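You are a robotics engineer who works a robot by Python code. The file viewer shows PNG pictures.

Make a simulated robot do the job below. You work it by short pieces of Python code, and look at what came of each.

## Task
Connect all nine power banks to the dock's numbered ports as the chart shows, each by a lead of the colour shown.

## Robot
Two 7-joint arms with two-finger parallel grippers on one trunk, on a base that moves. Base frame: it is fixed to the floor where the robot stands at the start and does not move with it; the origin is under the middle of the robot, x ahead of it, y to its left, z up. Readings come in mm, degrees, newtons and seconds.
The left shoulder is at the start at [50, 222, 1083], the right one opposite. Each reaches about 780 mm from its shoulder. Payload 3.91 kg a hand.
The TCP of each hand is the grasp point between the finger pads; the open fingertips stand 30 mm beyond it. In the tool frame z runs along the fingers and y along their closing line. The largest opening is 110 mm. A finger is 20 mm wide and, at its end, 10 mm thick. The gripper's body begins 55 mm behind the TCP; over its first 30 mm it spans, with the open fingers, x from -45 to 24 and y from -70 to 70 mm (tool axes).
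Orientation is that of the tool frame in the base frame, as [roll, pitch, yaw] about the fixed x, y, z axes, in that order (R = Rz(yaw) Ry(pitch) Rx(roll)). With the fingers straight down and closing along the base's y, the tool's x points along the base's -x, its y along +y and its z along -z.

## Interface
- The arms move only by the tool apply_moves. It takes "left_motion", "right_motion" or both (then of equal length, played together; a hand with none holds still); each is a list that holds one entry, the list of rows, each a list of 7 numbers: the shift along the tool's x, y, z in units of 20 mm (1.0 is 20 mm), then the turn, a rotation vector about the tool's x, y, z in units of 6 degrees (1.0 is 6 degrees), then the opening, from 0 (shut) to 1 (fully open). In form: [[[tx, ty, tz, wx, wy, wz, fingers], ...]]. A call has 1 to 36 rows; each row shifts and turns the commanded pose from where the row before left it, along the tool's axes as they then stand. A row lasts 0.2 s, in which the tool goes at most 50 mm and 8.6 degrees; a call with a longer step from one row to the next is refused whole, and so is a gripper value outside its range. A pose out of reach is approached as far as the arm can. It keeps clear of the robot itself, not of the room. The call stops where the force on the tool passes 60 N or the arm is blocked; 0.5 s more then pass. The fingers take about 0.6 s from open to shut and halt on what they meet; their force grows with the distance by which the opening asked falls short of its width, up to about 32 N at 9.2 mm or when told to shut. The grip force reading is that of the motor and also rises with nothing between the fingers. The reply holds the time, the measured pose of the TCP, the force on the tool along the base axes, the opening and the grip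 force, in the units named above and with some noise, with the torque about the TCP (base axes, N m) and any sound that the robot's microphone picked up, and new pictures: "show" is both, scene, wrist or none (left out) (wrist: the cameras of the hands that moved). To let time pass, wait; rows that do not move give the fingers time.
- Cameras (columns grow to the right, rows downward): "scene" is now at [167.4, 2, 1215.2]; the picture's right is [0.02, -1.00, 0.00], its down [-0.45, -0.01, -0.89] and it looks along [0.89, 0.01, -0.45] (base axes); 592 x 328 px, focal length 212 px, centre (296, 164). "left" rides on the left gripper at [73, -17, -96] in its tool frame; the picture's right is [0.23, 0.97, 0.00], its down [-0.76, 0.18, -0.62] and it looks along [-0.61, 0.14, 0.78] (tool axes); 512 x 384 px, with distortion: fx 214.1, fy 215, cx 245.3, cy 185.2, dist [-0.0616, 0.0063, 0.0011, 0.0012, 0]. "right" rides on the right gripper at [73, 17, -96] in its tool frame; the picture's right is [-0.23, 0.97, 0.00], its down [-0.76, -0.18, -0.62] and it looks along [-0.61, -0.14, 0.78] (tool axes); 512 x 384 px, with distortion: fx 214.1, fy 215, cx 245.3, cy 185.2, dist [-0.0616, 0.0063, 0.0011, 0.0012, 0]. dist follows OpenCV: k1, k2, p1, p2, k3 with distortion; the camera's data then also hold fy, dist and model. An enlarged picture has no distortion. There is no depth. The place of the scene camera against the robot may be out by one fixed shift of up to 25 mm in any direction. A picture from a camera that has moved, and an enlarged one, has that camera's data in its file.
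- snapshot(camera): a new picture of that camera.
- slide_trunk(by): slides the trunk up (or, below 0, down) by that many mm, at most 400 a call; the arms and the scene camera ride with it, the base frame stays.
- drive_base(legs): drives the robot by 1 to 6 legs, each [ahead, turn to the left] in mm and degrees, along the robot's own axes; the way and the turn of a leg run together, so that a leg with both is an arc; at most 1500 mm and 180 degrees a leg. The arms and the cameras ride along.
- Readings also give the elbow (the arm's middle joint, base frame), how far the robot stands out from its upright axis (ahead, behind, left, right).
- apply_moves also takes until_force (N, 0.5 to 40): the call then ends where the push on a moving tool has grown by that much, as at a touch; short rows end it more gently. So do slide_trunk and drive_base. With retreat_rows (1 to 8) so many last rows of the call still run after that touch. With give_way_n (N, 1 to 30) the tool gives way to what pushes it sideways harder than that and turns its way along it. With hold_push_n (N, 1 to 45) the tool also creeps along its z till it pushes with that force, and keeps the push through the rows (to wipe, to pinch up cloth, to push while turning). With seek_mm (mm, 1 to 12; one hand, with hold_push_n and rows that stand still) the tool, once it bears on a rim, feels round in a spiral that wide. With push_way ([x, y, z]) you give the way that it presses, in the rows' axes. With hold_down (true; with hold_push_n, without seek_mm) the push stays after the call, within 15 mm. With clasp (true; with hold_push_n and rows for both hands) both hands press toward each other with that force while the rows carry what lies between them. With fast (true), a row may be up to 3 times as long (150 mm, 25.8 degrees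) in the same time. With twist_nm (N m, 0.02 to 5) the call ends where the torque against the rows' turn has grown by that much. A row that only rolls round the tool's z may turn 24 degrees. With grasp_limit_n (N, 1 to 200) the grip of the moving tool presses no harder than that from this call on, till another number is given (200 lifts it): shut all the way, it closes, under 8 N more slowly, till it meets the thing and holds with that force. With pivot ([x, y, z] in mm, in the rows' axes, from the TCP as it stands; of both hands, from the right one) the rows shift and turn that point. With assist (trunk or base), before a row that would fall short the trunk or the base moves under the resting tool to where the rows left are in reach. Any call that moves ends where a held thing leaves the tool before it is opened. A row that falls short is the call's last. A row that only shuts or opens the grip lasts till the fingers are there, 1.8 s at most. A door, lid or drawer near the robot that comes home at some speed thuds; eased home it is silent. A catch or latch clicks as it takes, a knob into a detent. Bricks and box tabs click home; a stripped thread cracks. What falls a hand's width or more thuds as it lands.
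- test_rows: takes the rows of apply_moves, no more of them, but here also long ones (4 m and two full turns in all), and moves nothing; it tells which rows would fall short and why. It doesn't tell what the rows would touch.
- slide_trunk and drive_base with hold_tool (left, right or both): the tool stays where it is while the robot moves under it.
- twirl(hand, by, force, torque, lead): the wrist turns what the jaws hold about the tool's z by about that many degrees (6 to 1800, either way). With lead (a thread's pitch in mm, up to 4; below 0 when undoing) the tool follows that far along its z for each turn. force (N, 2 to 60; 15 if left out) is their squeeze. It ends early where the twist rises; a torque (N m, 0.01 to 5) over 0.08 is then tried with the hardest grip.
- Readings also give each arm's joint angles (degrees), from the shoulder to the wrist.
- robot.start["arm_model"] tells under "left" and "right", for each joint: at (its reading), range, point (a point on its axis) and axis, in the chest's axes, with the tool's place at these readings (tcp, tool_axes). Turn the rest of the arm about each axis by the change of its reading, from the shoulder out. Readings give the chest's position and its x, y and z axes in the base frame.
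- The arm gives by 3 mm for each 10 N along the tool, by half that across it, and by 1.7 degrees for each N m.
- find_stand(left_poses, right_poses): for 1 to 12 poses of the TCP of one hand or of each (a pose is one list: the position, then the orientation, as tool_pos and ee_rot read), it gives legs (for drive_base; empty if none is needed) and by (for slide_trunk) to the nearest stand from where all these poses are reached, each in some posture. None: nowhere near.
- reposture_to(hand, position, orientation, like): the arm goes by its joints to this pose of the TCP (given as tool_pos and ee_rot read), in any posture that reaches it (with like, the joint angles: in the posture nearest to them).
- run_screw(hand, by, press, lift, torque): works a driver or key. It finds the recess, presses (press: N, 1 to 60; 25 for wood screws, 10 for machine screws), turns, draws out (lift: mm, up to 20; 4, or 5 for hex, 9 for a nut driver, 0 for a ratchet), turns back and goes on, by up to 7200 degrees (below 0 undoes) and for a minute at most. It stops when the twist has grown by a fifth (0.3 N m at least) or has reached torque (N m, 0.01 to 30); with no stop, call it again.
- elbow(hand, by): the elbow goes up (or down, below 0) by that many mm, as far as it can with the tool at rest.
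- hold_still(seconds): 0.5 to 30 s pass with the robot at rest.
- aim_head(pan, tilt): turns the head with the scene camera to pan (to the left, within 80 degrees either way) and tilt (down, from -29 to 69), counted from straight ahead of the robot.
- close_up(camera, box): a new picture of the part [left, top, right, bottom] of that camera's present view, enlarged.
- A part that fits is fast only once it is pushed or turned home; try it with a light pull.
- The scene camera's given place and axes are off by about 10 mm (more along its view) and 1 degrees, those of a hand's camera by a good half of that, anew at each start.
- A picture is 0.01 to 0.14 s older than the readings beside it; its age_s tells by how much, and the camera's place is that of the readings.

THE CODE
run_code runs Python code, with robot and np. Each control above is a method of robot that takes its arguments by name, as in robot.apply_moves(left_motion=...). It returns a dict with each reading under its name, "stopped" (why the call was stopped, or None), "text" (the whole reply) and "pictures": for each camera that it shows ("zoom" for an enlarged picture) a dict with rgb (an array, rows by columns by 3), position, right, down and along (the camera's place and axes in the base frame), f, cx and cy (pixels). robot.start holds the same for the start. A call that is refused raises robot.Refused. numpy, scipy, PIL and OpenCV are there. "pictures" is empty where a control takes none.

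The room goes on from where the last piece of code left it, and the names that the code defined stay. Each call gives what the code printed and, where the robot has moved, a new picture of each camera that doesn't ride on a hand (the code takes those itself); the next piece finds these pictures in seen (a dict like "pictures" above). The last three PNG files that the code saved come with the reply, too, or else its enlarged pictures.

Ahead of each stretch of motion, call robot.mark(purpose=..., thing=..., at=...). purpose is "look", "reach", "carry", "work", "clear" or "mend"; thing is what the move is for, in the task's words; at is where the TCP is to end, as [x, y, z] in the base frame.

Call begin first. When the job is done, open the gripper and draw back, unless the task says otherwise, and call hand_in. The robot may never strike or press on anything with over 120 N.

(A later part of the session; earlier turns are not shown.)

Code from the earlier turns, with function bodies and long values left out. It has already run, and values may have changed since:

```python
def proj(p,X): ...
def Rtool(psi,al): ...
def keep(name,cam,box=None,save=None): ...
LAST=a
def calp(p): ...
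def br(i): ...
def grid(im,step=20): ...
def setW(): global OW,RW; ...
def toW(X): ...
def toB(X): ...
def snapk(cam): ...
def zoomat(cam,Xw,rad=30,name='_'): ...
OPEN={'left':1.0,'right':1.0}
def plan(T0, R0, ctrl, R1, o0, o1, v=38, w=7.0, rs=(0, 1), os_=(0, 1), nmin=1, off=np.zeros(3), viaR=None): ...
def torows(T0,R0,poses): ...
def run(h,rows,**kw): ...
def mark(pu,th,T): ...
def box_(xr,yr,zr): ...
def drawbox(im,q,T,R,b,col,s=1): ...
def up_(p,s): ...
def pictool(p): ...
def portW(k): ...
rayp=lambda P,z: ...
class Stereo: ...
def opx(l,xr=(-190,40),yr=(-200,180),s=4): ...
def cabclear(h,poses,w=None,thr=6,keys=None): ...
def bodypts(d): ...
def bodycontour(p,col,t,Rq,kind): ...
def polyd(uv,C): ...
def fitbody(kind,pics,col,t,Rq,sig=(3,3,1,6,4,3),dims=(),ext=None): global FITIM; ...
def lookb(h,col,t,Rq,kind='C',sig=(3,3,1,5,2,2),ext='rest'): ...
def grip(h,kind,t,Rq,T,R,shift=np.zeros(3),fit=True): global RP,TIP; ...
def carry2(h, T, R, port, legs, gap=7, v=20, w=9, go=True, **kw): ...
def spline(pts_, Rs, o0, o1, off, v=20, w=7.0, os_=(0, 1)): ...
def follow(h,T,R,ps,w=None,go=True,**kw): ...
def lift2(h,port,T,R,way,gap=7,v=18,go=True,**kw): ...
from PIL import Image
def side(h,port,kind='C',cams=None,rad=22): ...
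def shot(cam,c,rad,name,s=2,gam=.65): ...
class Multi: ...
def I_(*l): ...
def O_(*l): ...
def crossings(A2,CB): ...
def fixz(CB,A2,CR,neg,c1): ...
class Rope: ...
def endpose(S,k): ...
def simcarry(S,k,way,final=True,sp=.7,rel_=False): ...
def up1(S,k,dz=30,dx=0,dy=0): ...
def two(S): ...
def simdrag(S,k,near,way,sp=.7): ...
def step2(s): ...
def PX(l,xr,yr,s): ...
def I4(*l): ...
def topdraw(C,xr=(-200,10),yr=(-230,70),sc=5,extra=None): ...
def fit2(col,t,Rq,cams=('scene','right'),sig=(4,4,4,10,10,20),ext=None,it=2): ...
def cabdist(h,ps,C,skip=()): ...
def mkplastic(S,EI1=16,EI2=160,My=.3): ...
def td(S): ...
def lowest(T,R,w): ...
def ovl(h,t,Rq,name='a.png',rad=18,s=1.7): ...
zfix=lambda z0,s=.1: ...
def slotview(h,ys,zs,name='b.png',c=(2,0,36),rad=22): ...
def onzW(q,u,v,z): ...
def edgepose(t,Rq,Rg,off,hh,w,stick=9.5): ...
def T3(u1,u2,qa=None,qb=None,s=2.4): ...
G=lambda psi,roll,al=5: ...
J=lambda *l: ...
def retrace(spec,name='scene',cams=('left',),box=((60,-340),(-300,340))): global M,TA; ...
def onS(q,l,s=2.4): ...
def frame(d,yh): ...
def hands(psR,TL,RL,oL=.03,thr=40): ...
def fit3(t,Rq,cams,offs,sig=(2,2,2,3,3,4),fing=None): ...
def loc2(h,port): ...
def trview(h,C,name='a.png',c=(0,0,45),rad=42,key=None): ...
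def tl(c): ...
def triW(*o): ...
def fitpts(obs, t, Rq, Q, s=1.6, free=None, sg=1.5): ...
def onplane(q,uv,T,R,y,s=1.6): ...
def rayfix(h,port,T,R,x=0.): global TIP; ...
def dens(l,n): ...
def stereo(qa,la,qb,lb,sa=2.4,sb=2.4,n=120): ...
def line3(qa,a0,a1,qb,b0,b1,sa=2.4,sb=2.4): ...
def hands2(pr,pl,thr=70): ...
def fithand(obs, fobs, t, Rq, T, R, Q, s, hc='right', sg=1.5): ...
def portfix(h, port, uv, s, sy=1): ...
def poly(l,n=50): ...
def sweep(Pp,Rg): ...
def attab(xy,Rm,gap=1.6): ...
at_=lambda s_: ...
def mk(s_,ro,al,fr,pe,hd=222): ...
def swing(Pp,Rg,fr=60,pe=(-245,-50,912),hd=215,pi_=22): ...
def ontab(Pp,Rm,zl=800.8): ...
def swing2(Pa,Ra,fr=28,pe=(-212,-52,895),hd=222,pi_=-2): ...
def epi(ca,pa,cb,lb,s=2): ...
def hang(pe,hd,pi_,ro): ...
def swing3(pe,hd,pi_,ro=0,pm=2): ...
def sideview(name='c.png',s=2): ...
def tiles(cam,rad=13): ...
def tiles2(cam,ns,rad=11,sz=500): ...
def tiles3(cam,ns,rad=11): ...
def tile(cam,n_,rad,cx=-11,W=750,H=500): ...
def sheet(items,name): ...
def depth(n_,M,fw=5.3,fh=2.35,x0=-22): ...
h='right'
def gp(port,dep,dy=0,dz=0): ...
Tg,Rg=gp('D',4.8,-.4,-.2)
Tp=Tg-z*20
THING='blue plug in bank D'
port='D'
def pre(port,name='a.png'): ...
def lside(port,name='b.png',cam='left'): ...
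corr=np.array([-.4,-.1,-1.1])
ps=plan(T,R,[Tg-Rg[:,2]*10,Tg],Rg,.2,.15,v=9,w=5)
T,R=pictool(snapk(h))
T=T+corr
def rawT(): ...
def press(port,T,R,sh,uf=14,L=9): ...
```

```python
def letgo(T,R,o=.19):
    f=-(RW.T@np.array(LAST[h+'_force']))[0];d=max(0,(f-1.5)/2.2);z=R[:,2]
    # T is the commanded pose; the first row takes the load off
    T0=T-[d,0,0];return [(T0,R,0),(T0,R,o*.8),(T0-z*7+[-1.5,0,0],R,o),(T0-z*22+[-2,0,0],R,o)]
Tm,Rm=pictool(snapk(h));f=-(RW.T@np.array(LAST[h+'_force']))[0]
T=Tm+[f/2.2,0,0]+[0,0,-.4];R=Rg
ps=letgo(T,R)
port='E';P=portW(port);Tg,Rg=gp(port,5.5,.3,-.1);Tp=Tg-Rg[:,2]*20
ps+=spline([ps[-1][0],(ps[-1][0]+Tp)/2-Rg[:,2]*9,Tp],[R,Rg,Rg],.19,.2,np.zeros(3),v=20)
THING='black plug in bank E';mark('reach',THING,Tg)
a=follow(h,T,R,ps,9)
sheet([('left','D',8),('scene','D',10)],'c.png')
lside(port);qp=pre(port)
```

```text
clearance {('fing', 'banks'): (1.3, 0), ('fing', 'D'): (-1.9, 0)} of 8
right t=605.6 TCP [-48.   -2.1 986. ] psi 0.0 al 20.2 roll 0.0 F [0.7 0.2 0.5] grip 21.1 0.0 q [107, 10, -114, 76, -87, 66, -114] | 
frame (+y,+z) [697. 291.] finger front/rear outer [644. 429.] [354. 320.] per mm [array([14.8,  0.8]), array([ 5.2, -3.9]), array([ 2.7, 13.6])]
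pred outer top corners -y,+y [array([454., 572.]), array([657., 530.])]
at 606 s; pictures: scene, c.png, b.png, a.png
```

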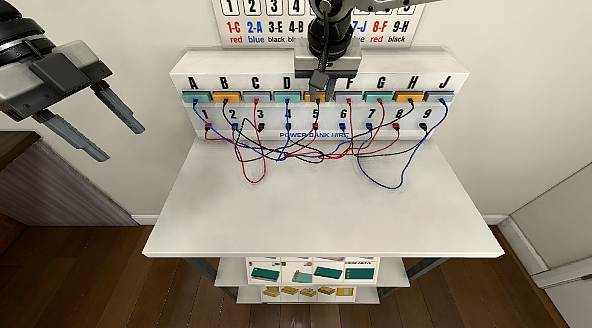

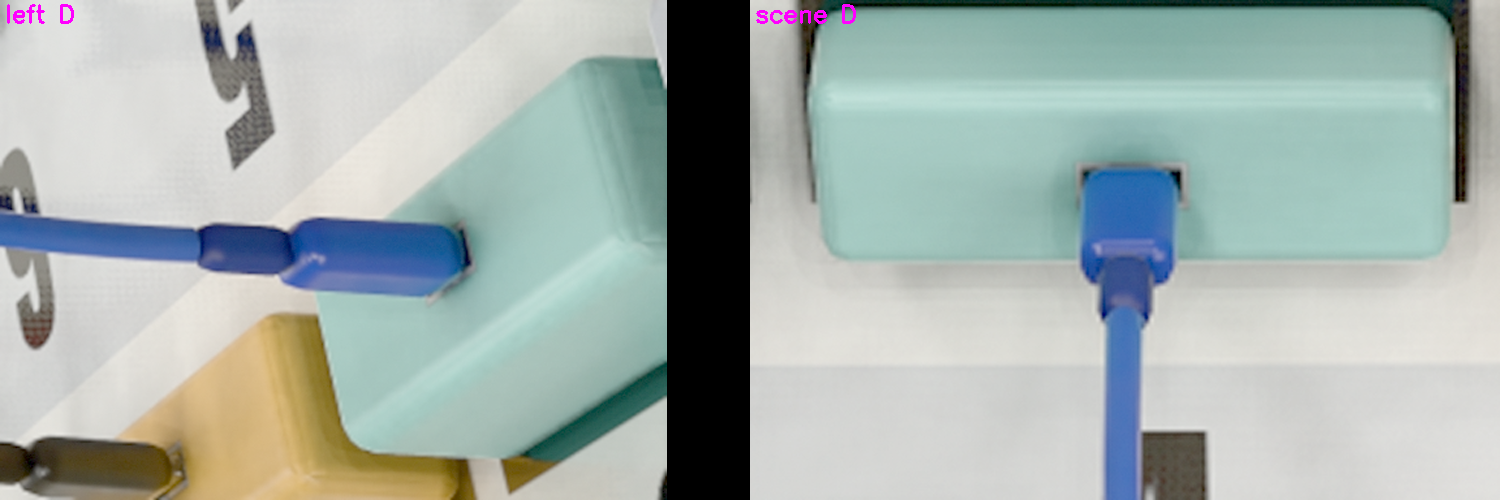

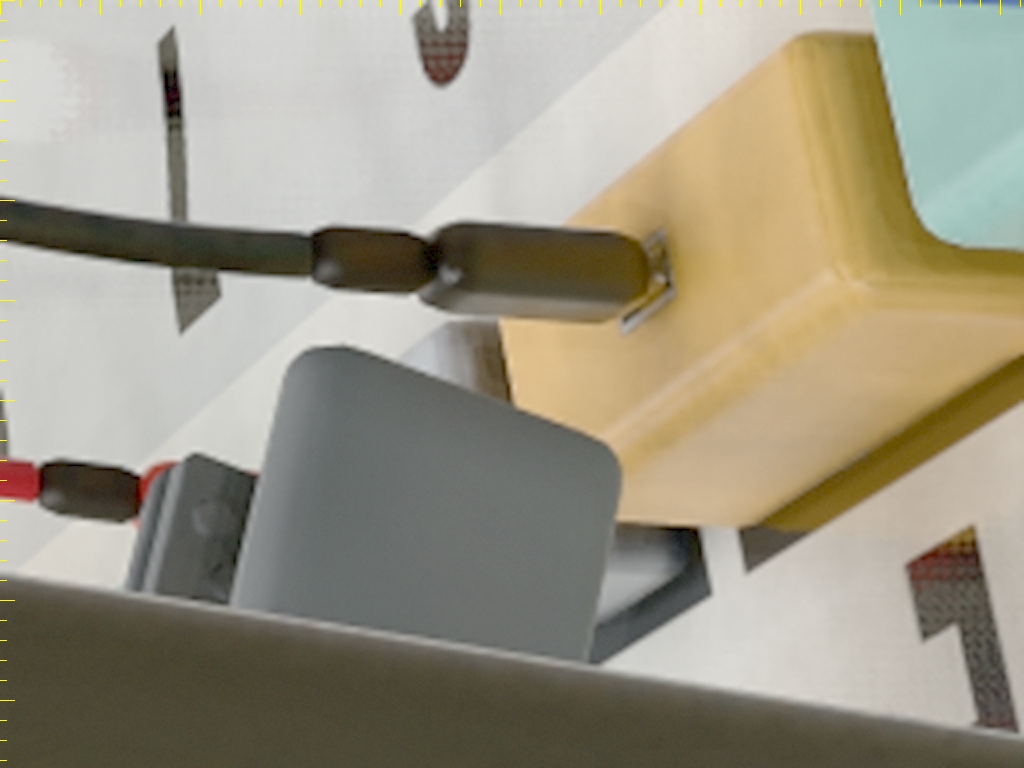

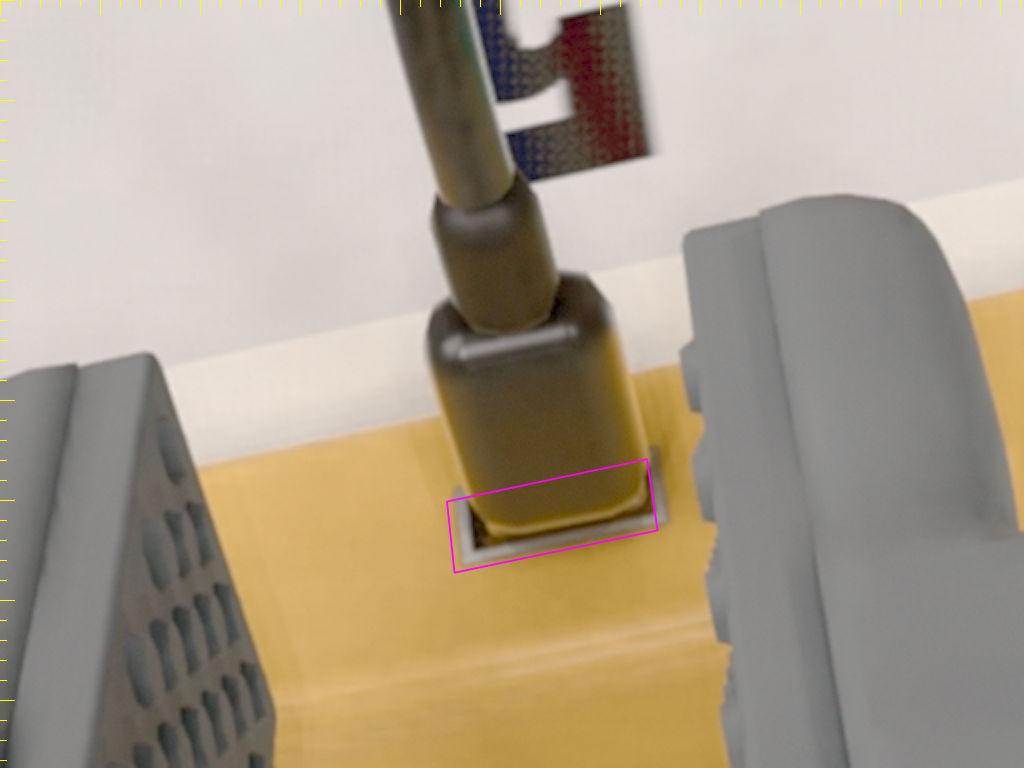

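```python
T,R=pictool(snapk(h));corr=np.array([0,-.55,.35]);T=T+corr;print(T-Tp)
ps=plan(T,R,[Tg-Rg[:,2]*10,Tg],Rg,.2,.15,v=9,w=5)
a=follow(h,T,R,ps);T,R=pictool(snapk(h));T=T+corr;print(T-Tg)
lside(port);qp=pre(port)
```

```text
[ 1.16 -2.03 -0.78]
clearance {('fing', 'banks'): (4.8, 2), ('fing', 'E'): (2.9, 2)} of 3
right t=606.9 TCP [-40.6  -0.7 970.7] psi -0.0 al 20.2 roll -0.1 F [-0.1 -0.4  0.6] grip 16.7 0.0 q [105, 9, -115, 74, -88, 64, -114] | 
[ 0.18 -1.81  1.32]
frame (+y,+z) [698. 291.] finger front/rear outer [678. 204.] [394. 101.] per mm [array([14.8,  0.8]), array([ 5.2, -3.9]), array([ 2.7, 13.6])]
pred outer top corners -y,+y [array([458., 561.]), array([662., 521.])]
at 607 s; pictures: scene, b.png, a.png
```

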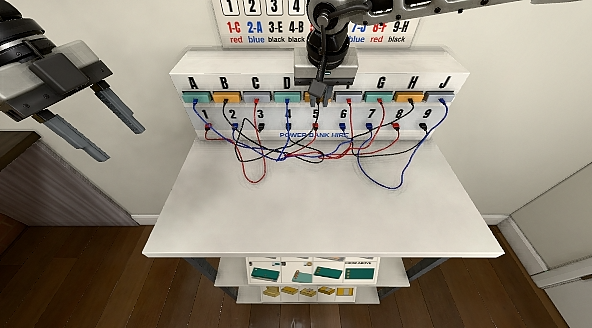

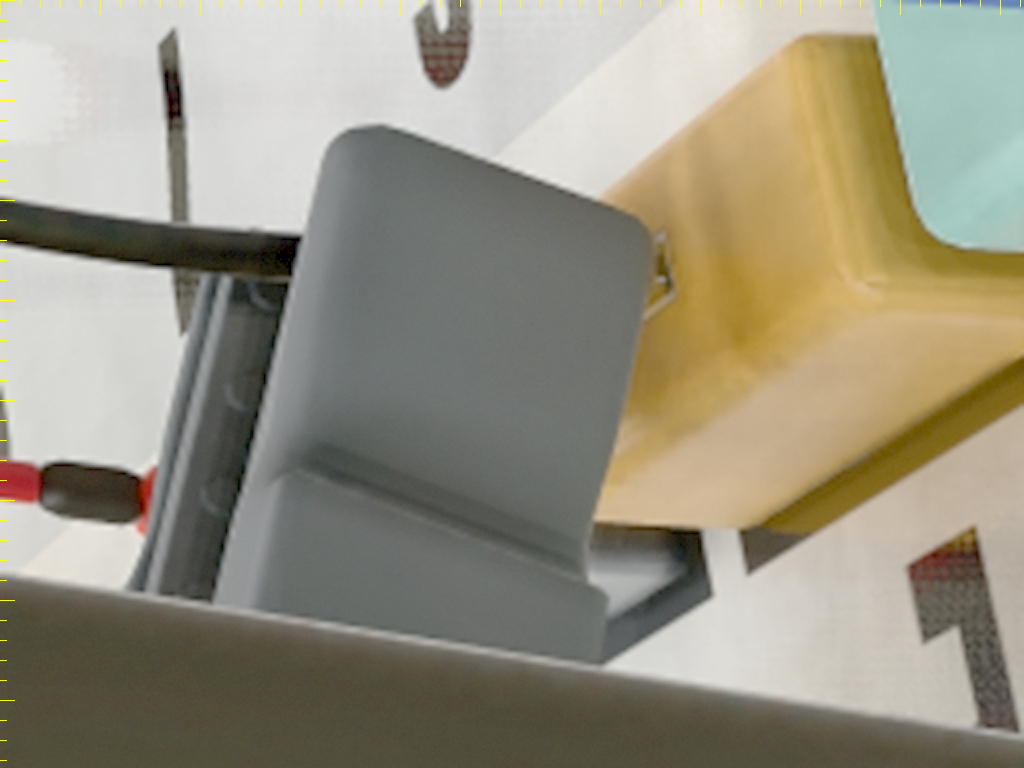

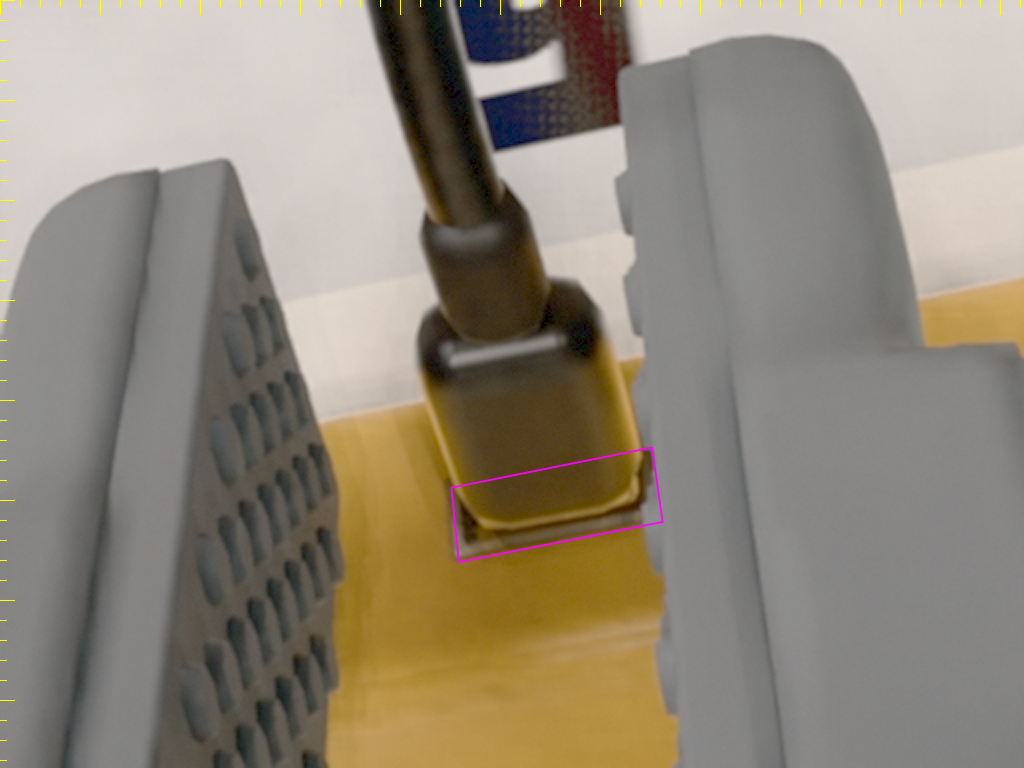

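```python
T=T-corr
a=press(port,T,R,np.array([0,1.0,-.6]),L=8.5)
qp=pre(port)
```

```text
right t=607.4 TCP [-41.5   1.  970.2] psi -0.1 al 20.2 roll -0.2 F [-1.4 -2.7  1.9] grip 8.6 32.0 q [105, 9, -115, 74, -88, 64, -114] | 
right t=609.0 TCP [-40.8   1.4 970.6] psi -0.5 al 19.9 roll -0.5 F [-4.4 -3.5  2.9] grip 8.5 32.3 q [104, 8, -114, 73, -88, 65, -114] | stopped in row 4 (right hand): the force on the tool changed by as muc
went [0.71 0.39 0.4 ]
pred outer top corners -y,+y [array([454., 556.]), array([658., 516.])]
at 609 s; pictures: scene, a.png
```

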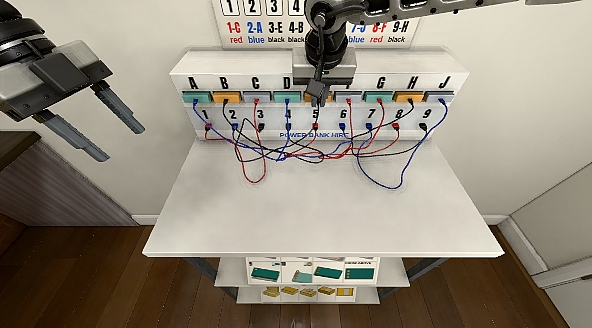

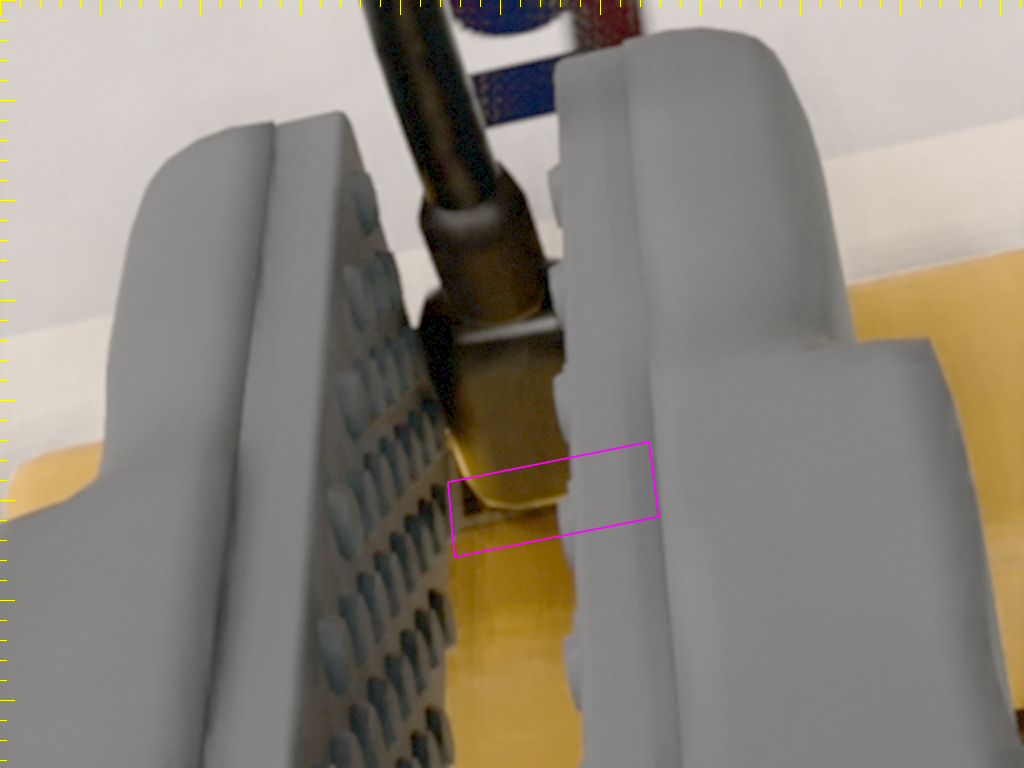

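```python
Tm,Rm=pictool(snapk(h));f=-(RW.T@np.array(LAST[h+'_force']))[0]
T=Tm+[f/2.2,0,0];R=Rg
ps=letgo(T,R)
port='J';P=portW(port);Tg,Rg=gp(port,5.5,0,0);Tp=Tg-Rg[:,2]*20
ps+=spline([ps[-1][0],ps[-1][0]+[-8,-45,13],Tp+[-8,45,14],Tp],[R,Rg,Rg,Rg],.19,.2,np.zeros(3),v=30)
THING='blue plug in bank J';mark('reach',THING,Tg)
a=follow(h,T,R,ps,9)
sheet([('left','E',8),('scene','E',10)],'c.png')
lside(port,cam='scene');qp=pre(port)
```

```text
clearance {('fing', 'banks'): (3.7, 1), ('fing', 'E'): (-1.6, 0)} of 14
right t=612.5 TCP [ -48.4 -288.3  987.2] psi -0.1 al 20.1 roll -0.0 F [ 0.5 -0.2 -0.4] grip 21.5 0.1 q [111, 51, -119, 88, -88, 62, -143] | 
frame (+y,+z) [432. 312.] finger front/rear outer [406. 238.] [467. 443.] per mm [array([-5.6, -6.9]), array([-12.6,   0. ]), array([  6.4, -11.2])]
pred outer top corners -y,+y [array([455., 564.]), array([659., 522.])]
at 612 s; pictures: scene, c.png, b.png, a.png
```

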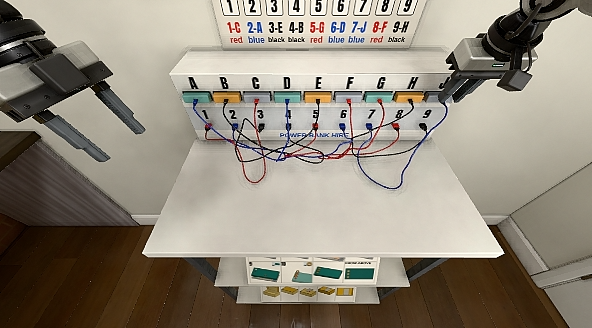

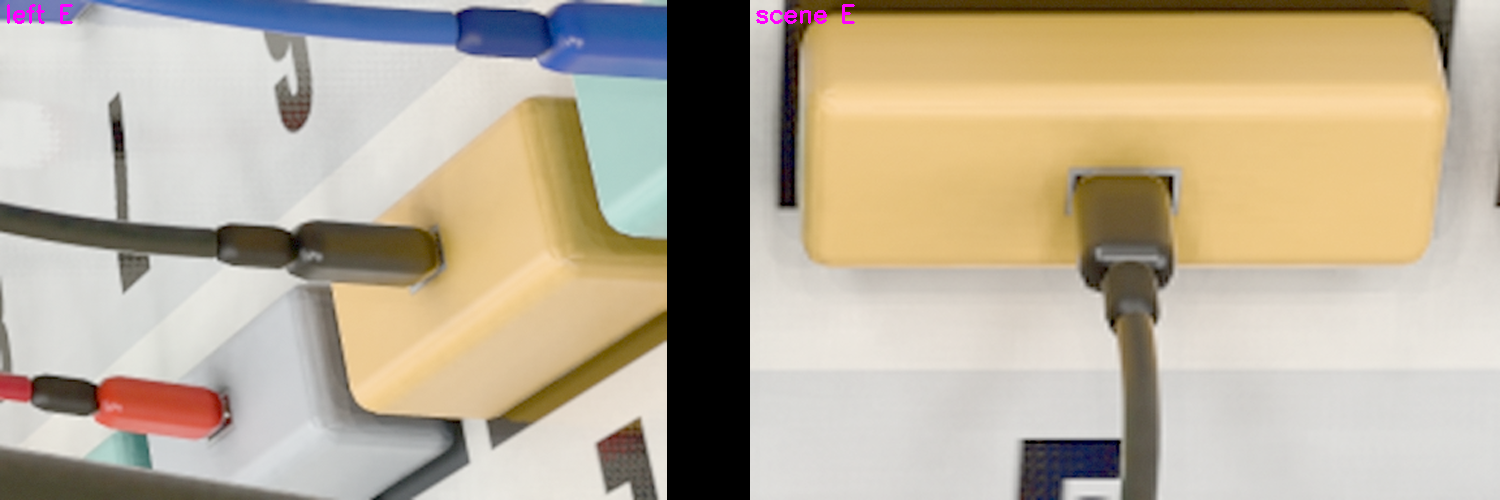

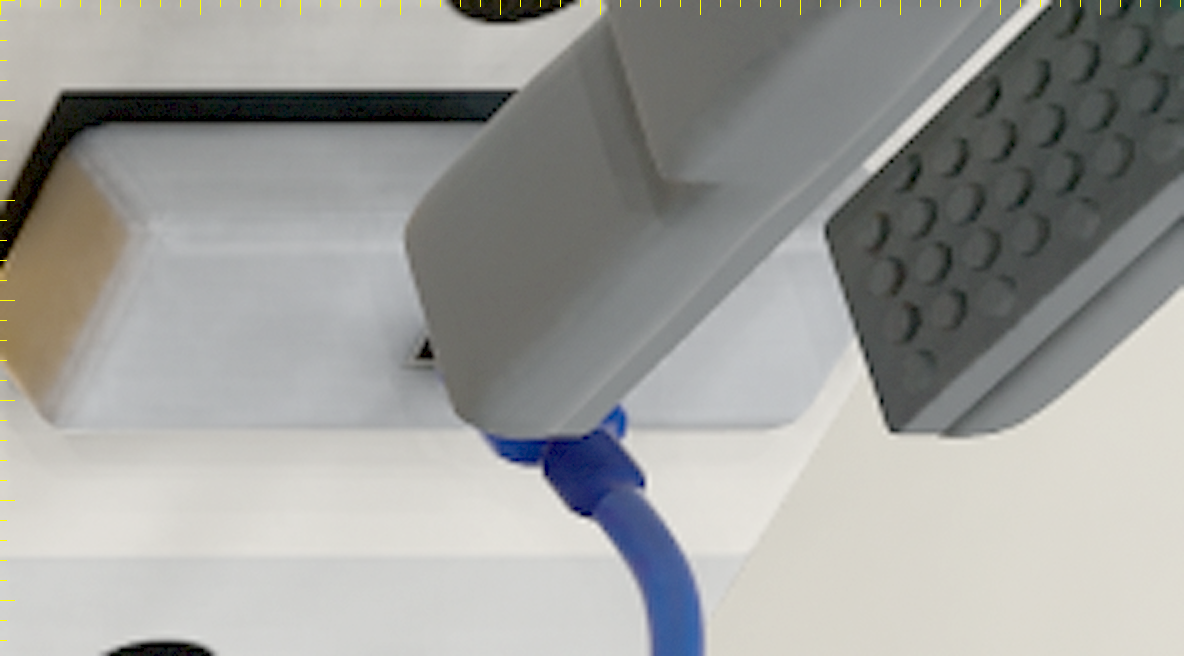

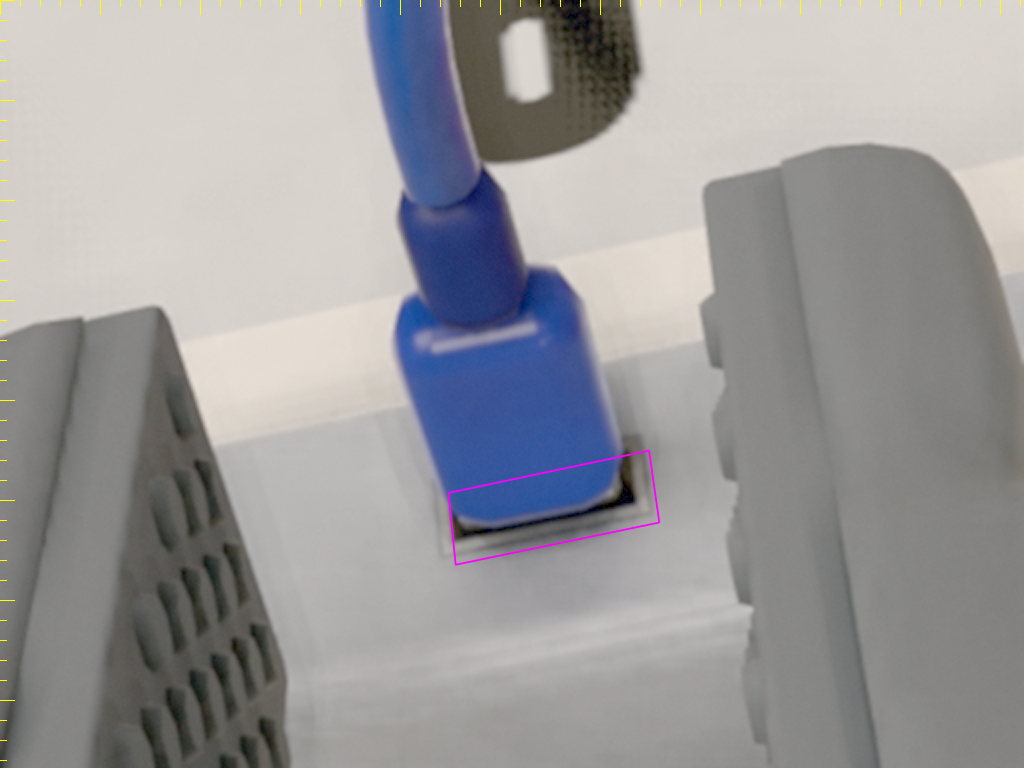

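```python
T,R=pictool(snapk(h));corr=np.array([0,.45,.7]);T=T+corr;print(T-Tp)
ps=plan(T,R,[Tg-Rg[:,2]*10,Tg],Rg,.2,.15,v=9,w=5)
a=follow(h,T,R,ps);T,R=pictool(snapk(h));print(T-Tg)
qp=pre(port)
```

```text
[-1.95  0.74  0.14]
clearance {('fing', 'banks'): (4.8, 2), ('fing', 'J'): (3.2, 2)} of 3
right t=614.0 TCP [ -40.  -287.2  967.9] psi -0.1 al 20.1 roll -0.0 F [-0.2  0.5 -0.2] grip 16.5 0.1 q [108, 50, -119, 85, -89, 60, -144] | 
[ 2.52 -1.35 -0.26]
pred outer top corners -y,+y [array([451., 559.]), array([656., 518.])]
at 614 s; pictures: scene, a.png
```

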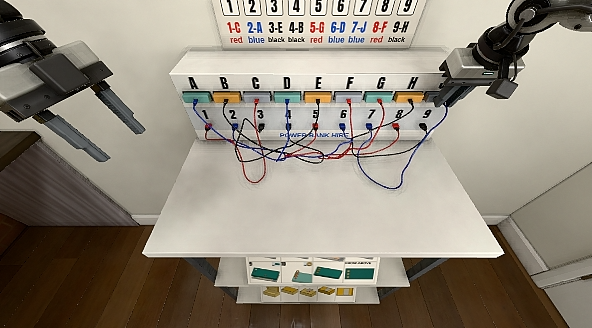

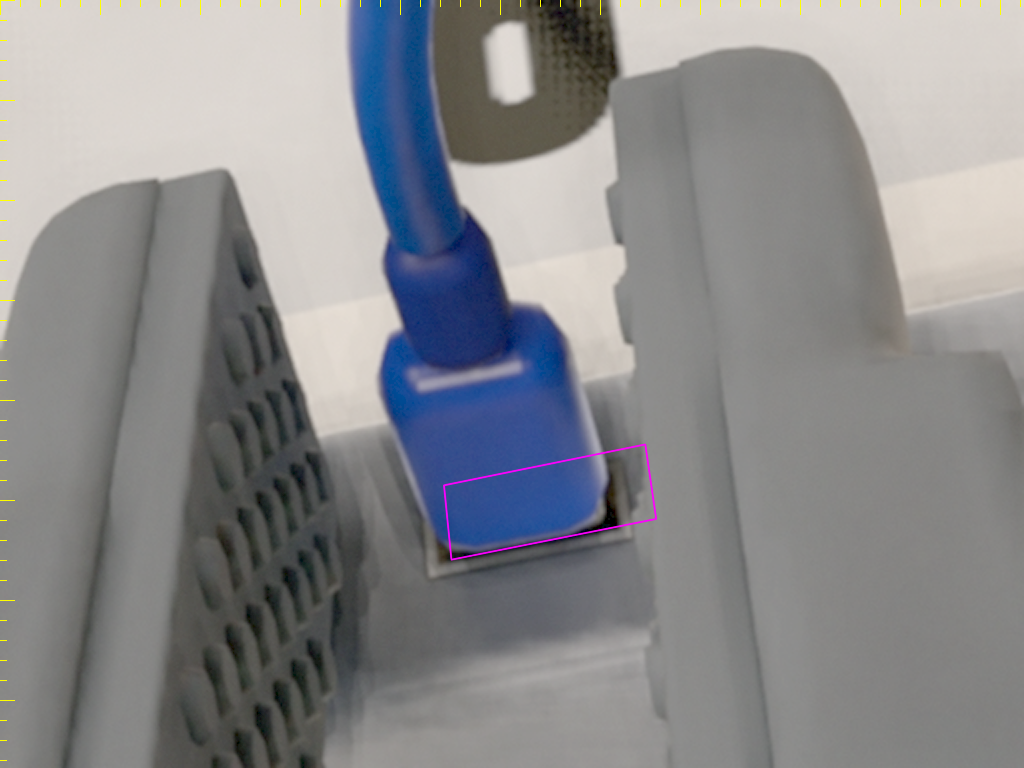

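```python
a=press(port,T,R,np.array([-.3,0,0]),L=8.5)
qp=pre(port)
```

```text
right t=614.8 TCP [ -40.1 -287.2  968. ] psi -0.1 al 20.1 roll -0.0 F [-0.5  0.5  0.1] grip 8.3 31.7 q [108, 50, -119, 85, -89, 60, -144] | 
right t=616.4 TCP [ -37.8 -287.3  968.4] psi -0.1 al 19.4 roll -0.1 F [-3.7 -0.9  1.8] grip 8.2 31.5 q [108, 49, -119, 84, -88, 60, -145] | stopped in row 4 (right hand): the force on the tool changed by as muc
went [ 2.33 -0.03  0.4 ]
pred outer top corners -y,+y [array([458., 559.]), array([662., 519.])]
at 616 s; pictures: scene, a.png
```

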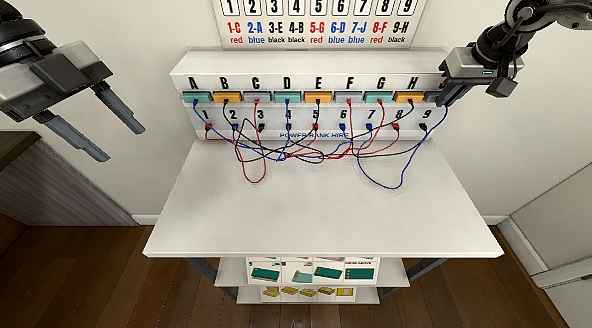

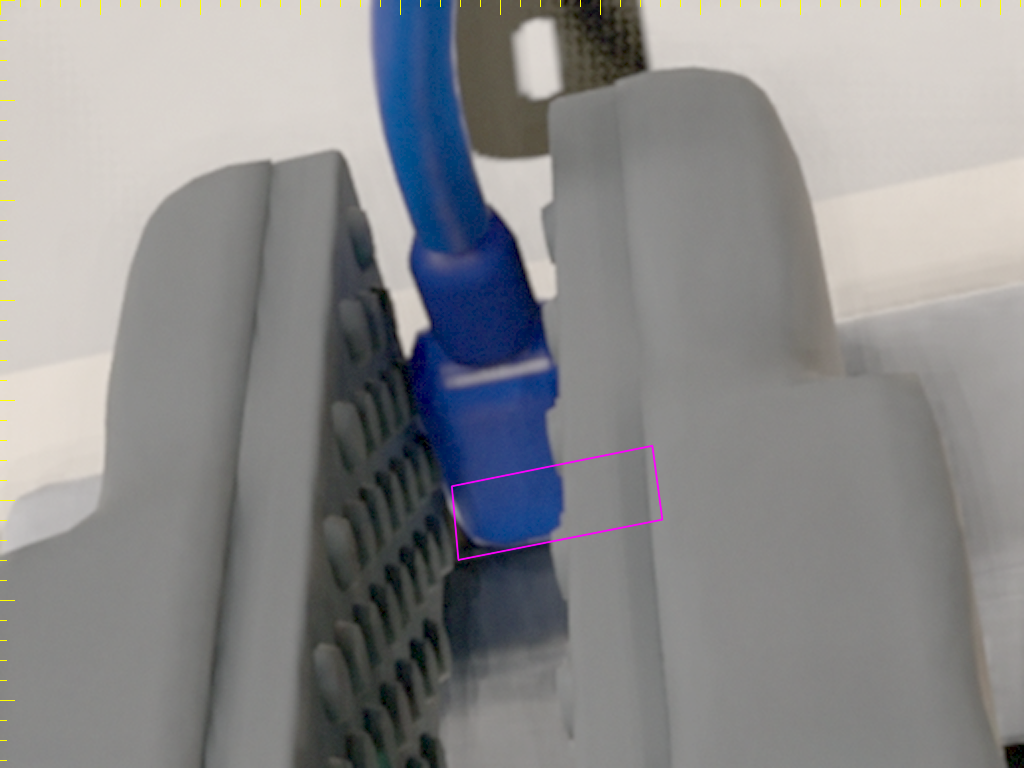

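```python
Tm,Rm=pictool(snapk(h));f=-(RW.T@np.array(LAST[h+'_force']))[0]
T=Tm+[f/2.2,0,0];R=Rg
ps=letgo(T,R);z=R[:,2]
ps+=spline([ps[-1][0],ps[-1][0]-z*30+[-18,-4,0],(-205,-335,1030)],[R,R,Rtool(8,18)],.19,[.19,.25,.9],np.zeros(3),v=26,w=5)
mark('clear',THING,ps[-1][0])
a=follow(h,T,R,ps,9)
for cam,nm in [('scene','a.png'),('left','b.png'),('right','c.png')]:
    Image.fromarray(tiles(cam,15)).save(nm)
```

```text
clearance {('fing', 'banks'): (1.4, 1), ('fing', 'J'): (-0.6, 0)} of 11
right t=619.2 TCP [-202.4 -334.3 1032.2] psi 7.8 al 18.2 roll -0.0 F [-0.6  0.   0.4] grip 99.1 0.0 q [124, 83, -114, 120, -91, 80, -151] |
at 619 s; pictures: scene, a.png, b.png, c.png
```

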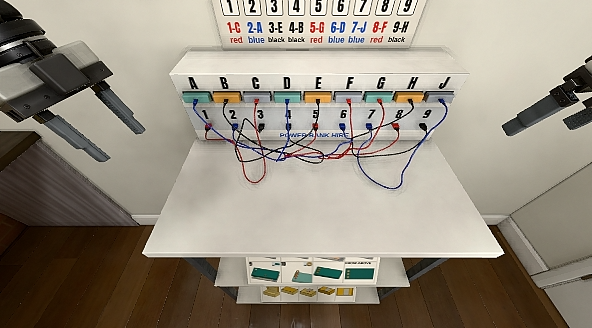

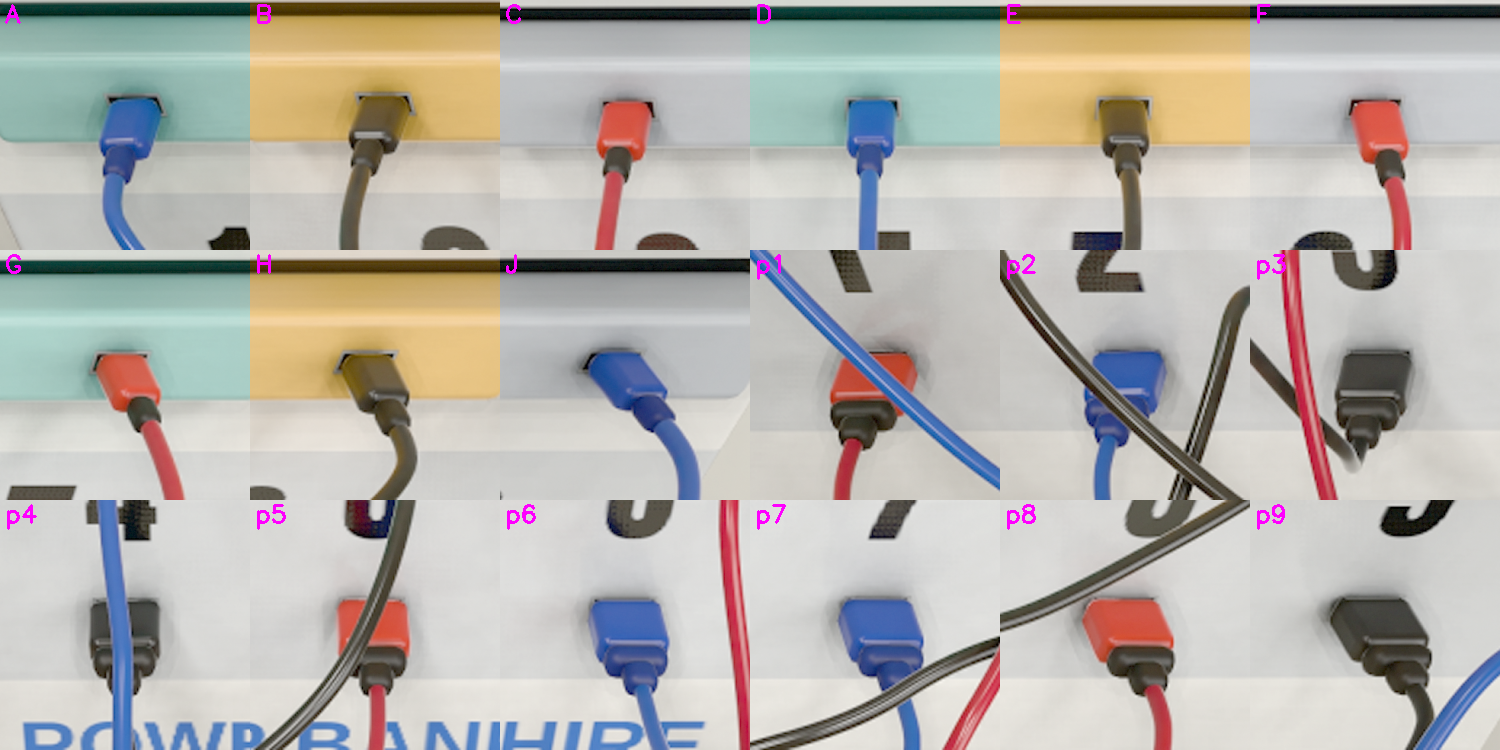

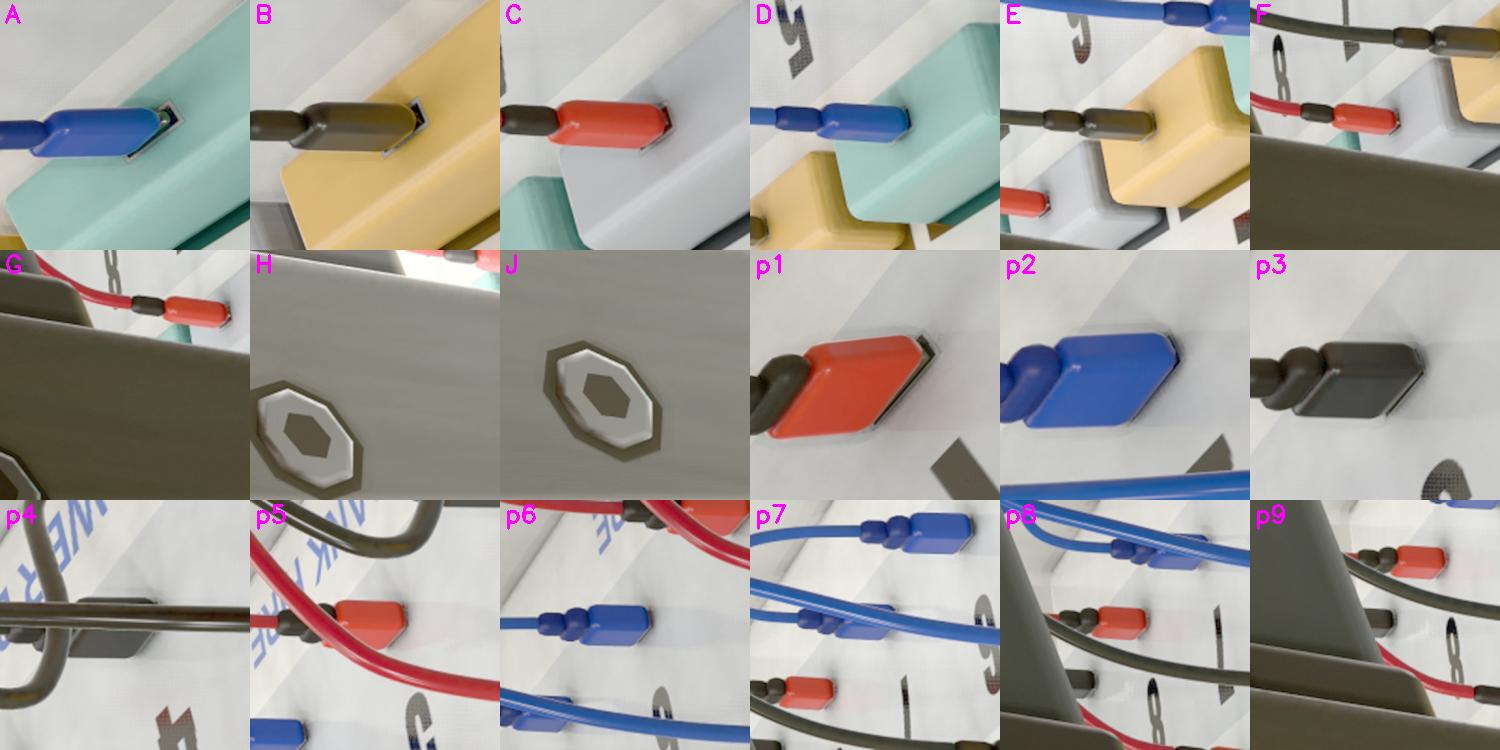

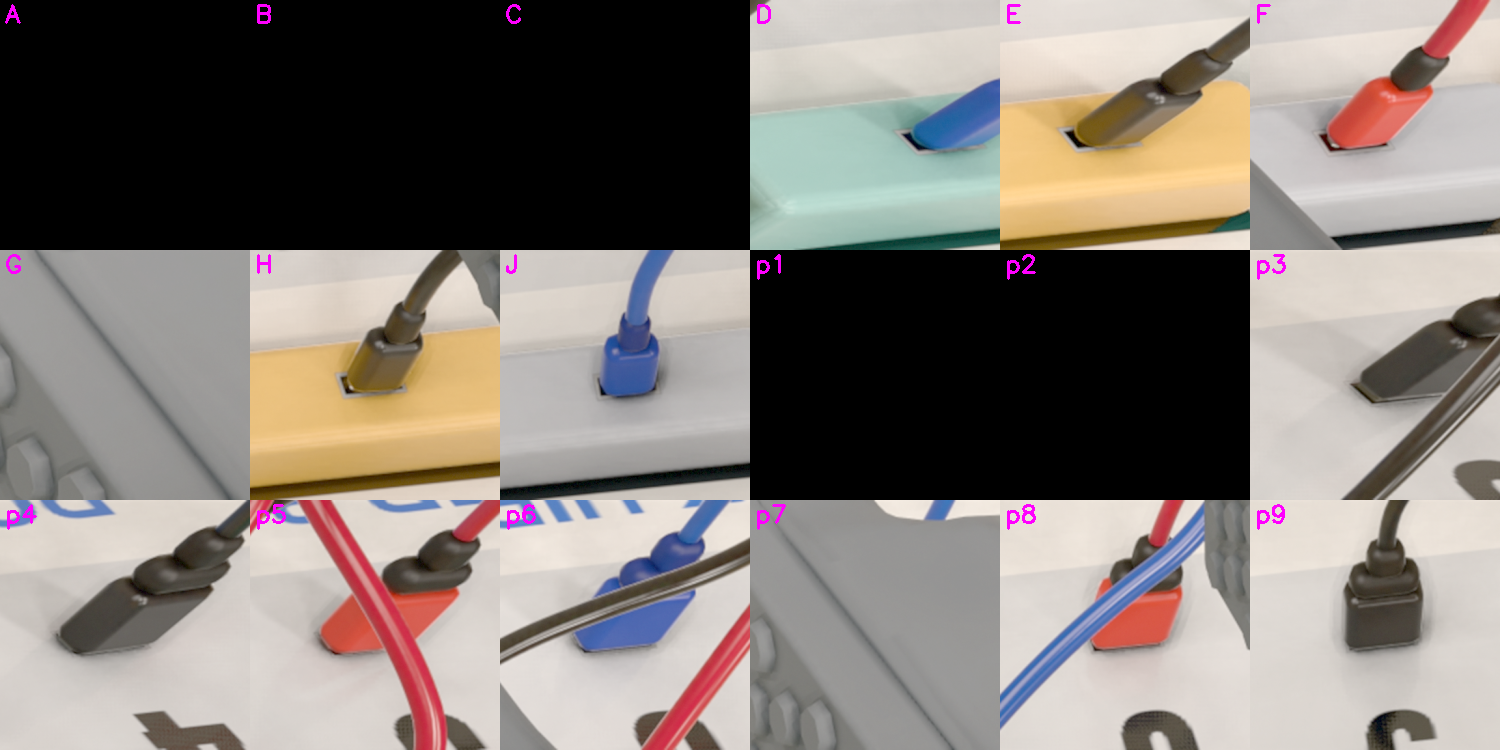

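```python
sheet([('left','A',11,-12),('left','D',8),('right','F',10),('right','H',10)],'a.png')
sheet([('scene','A',10),('scene','D',10),('scene','F',10),('scene','H',10)],'b.png')
p=keep('_','scene',[170,0,470,200]);Image.fromarray(br(up_(p,2.4))).save('c.png')
```

```text
at 619 s; pictures: a.png, b.png, c.png
```

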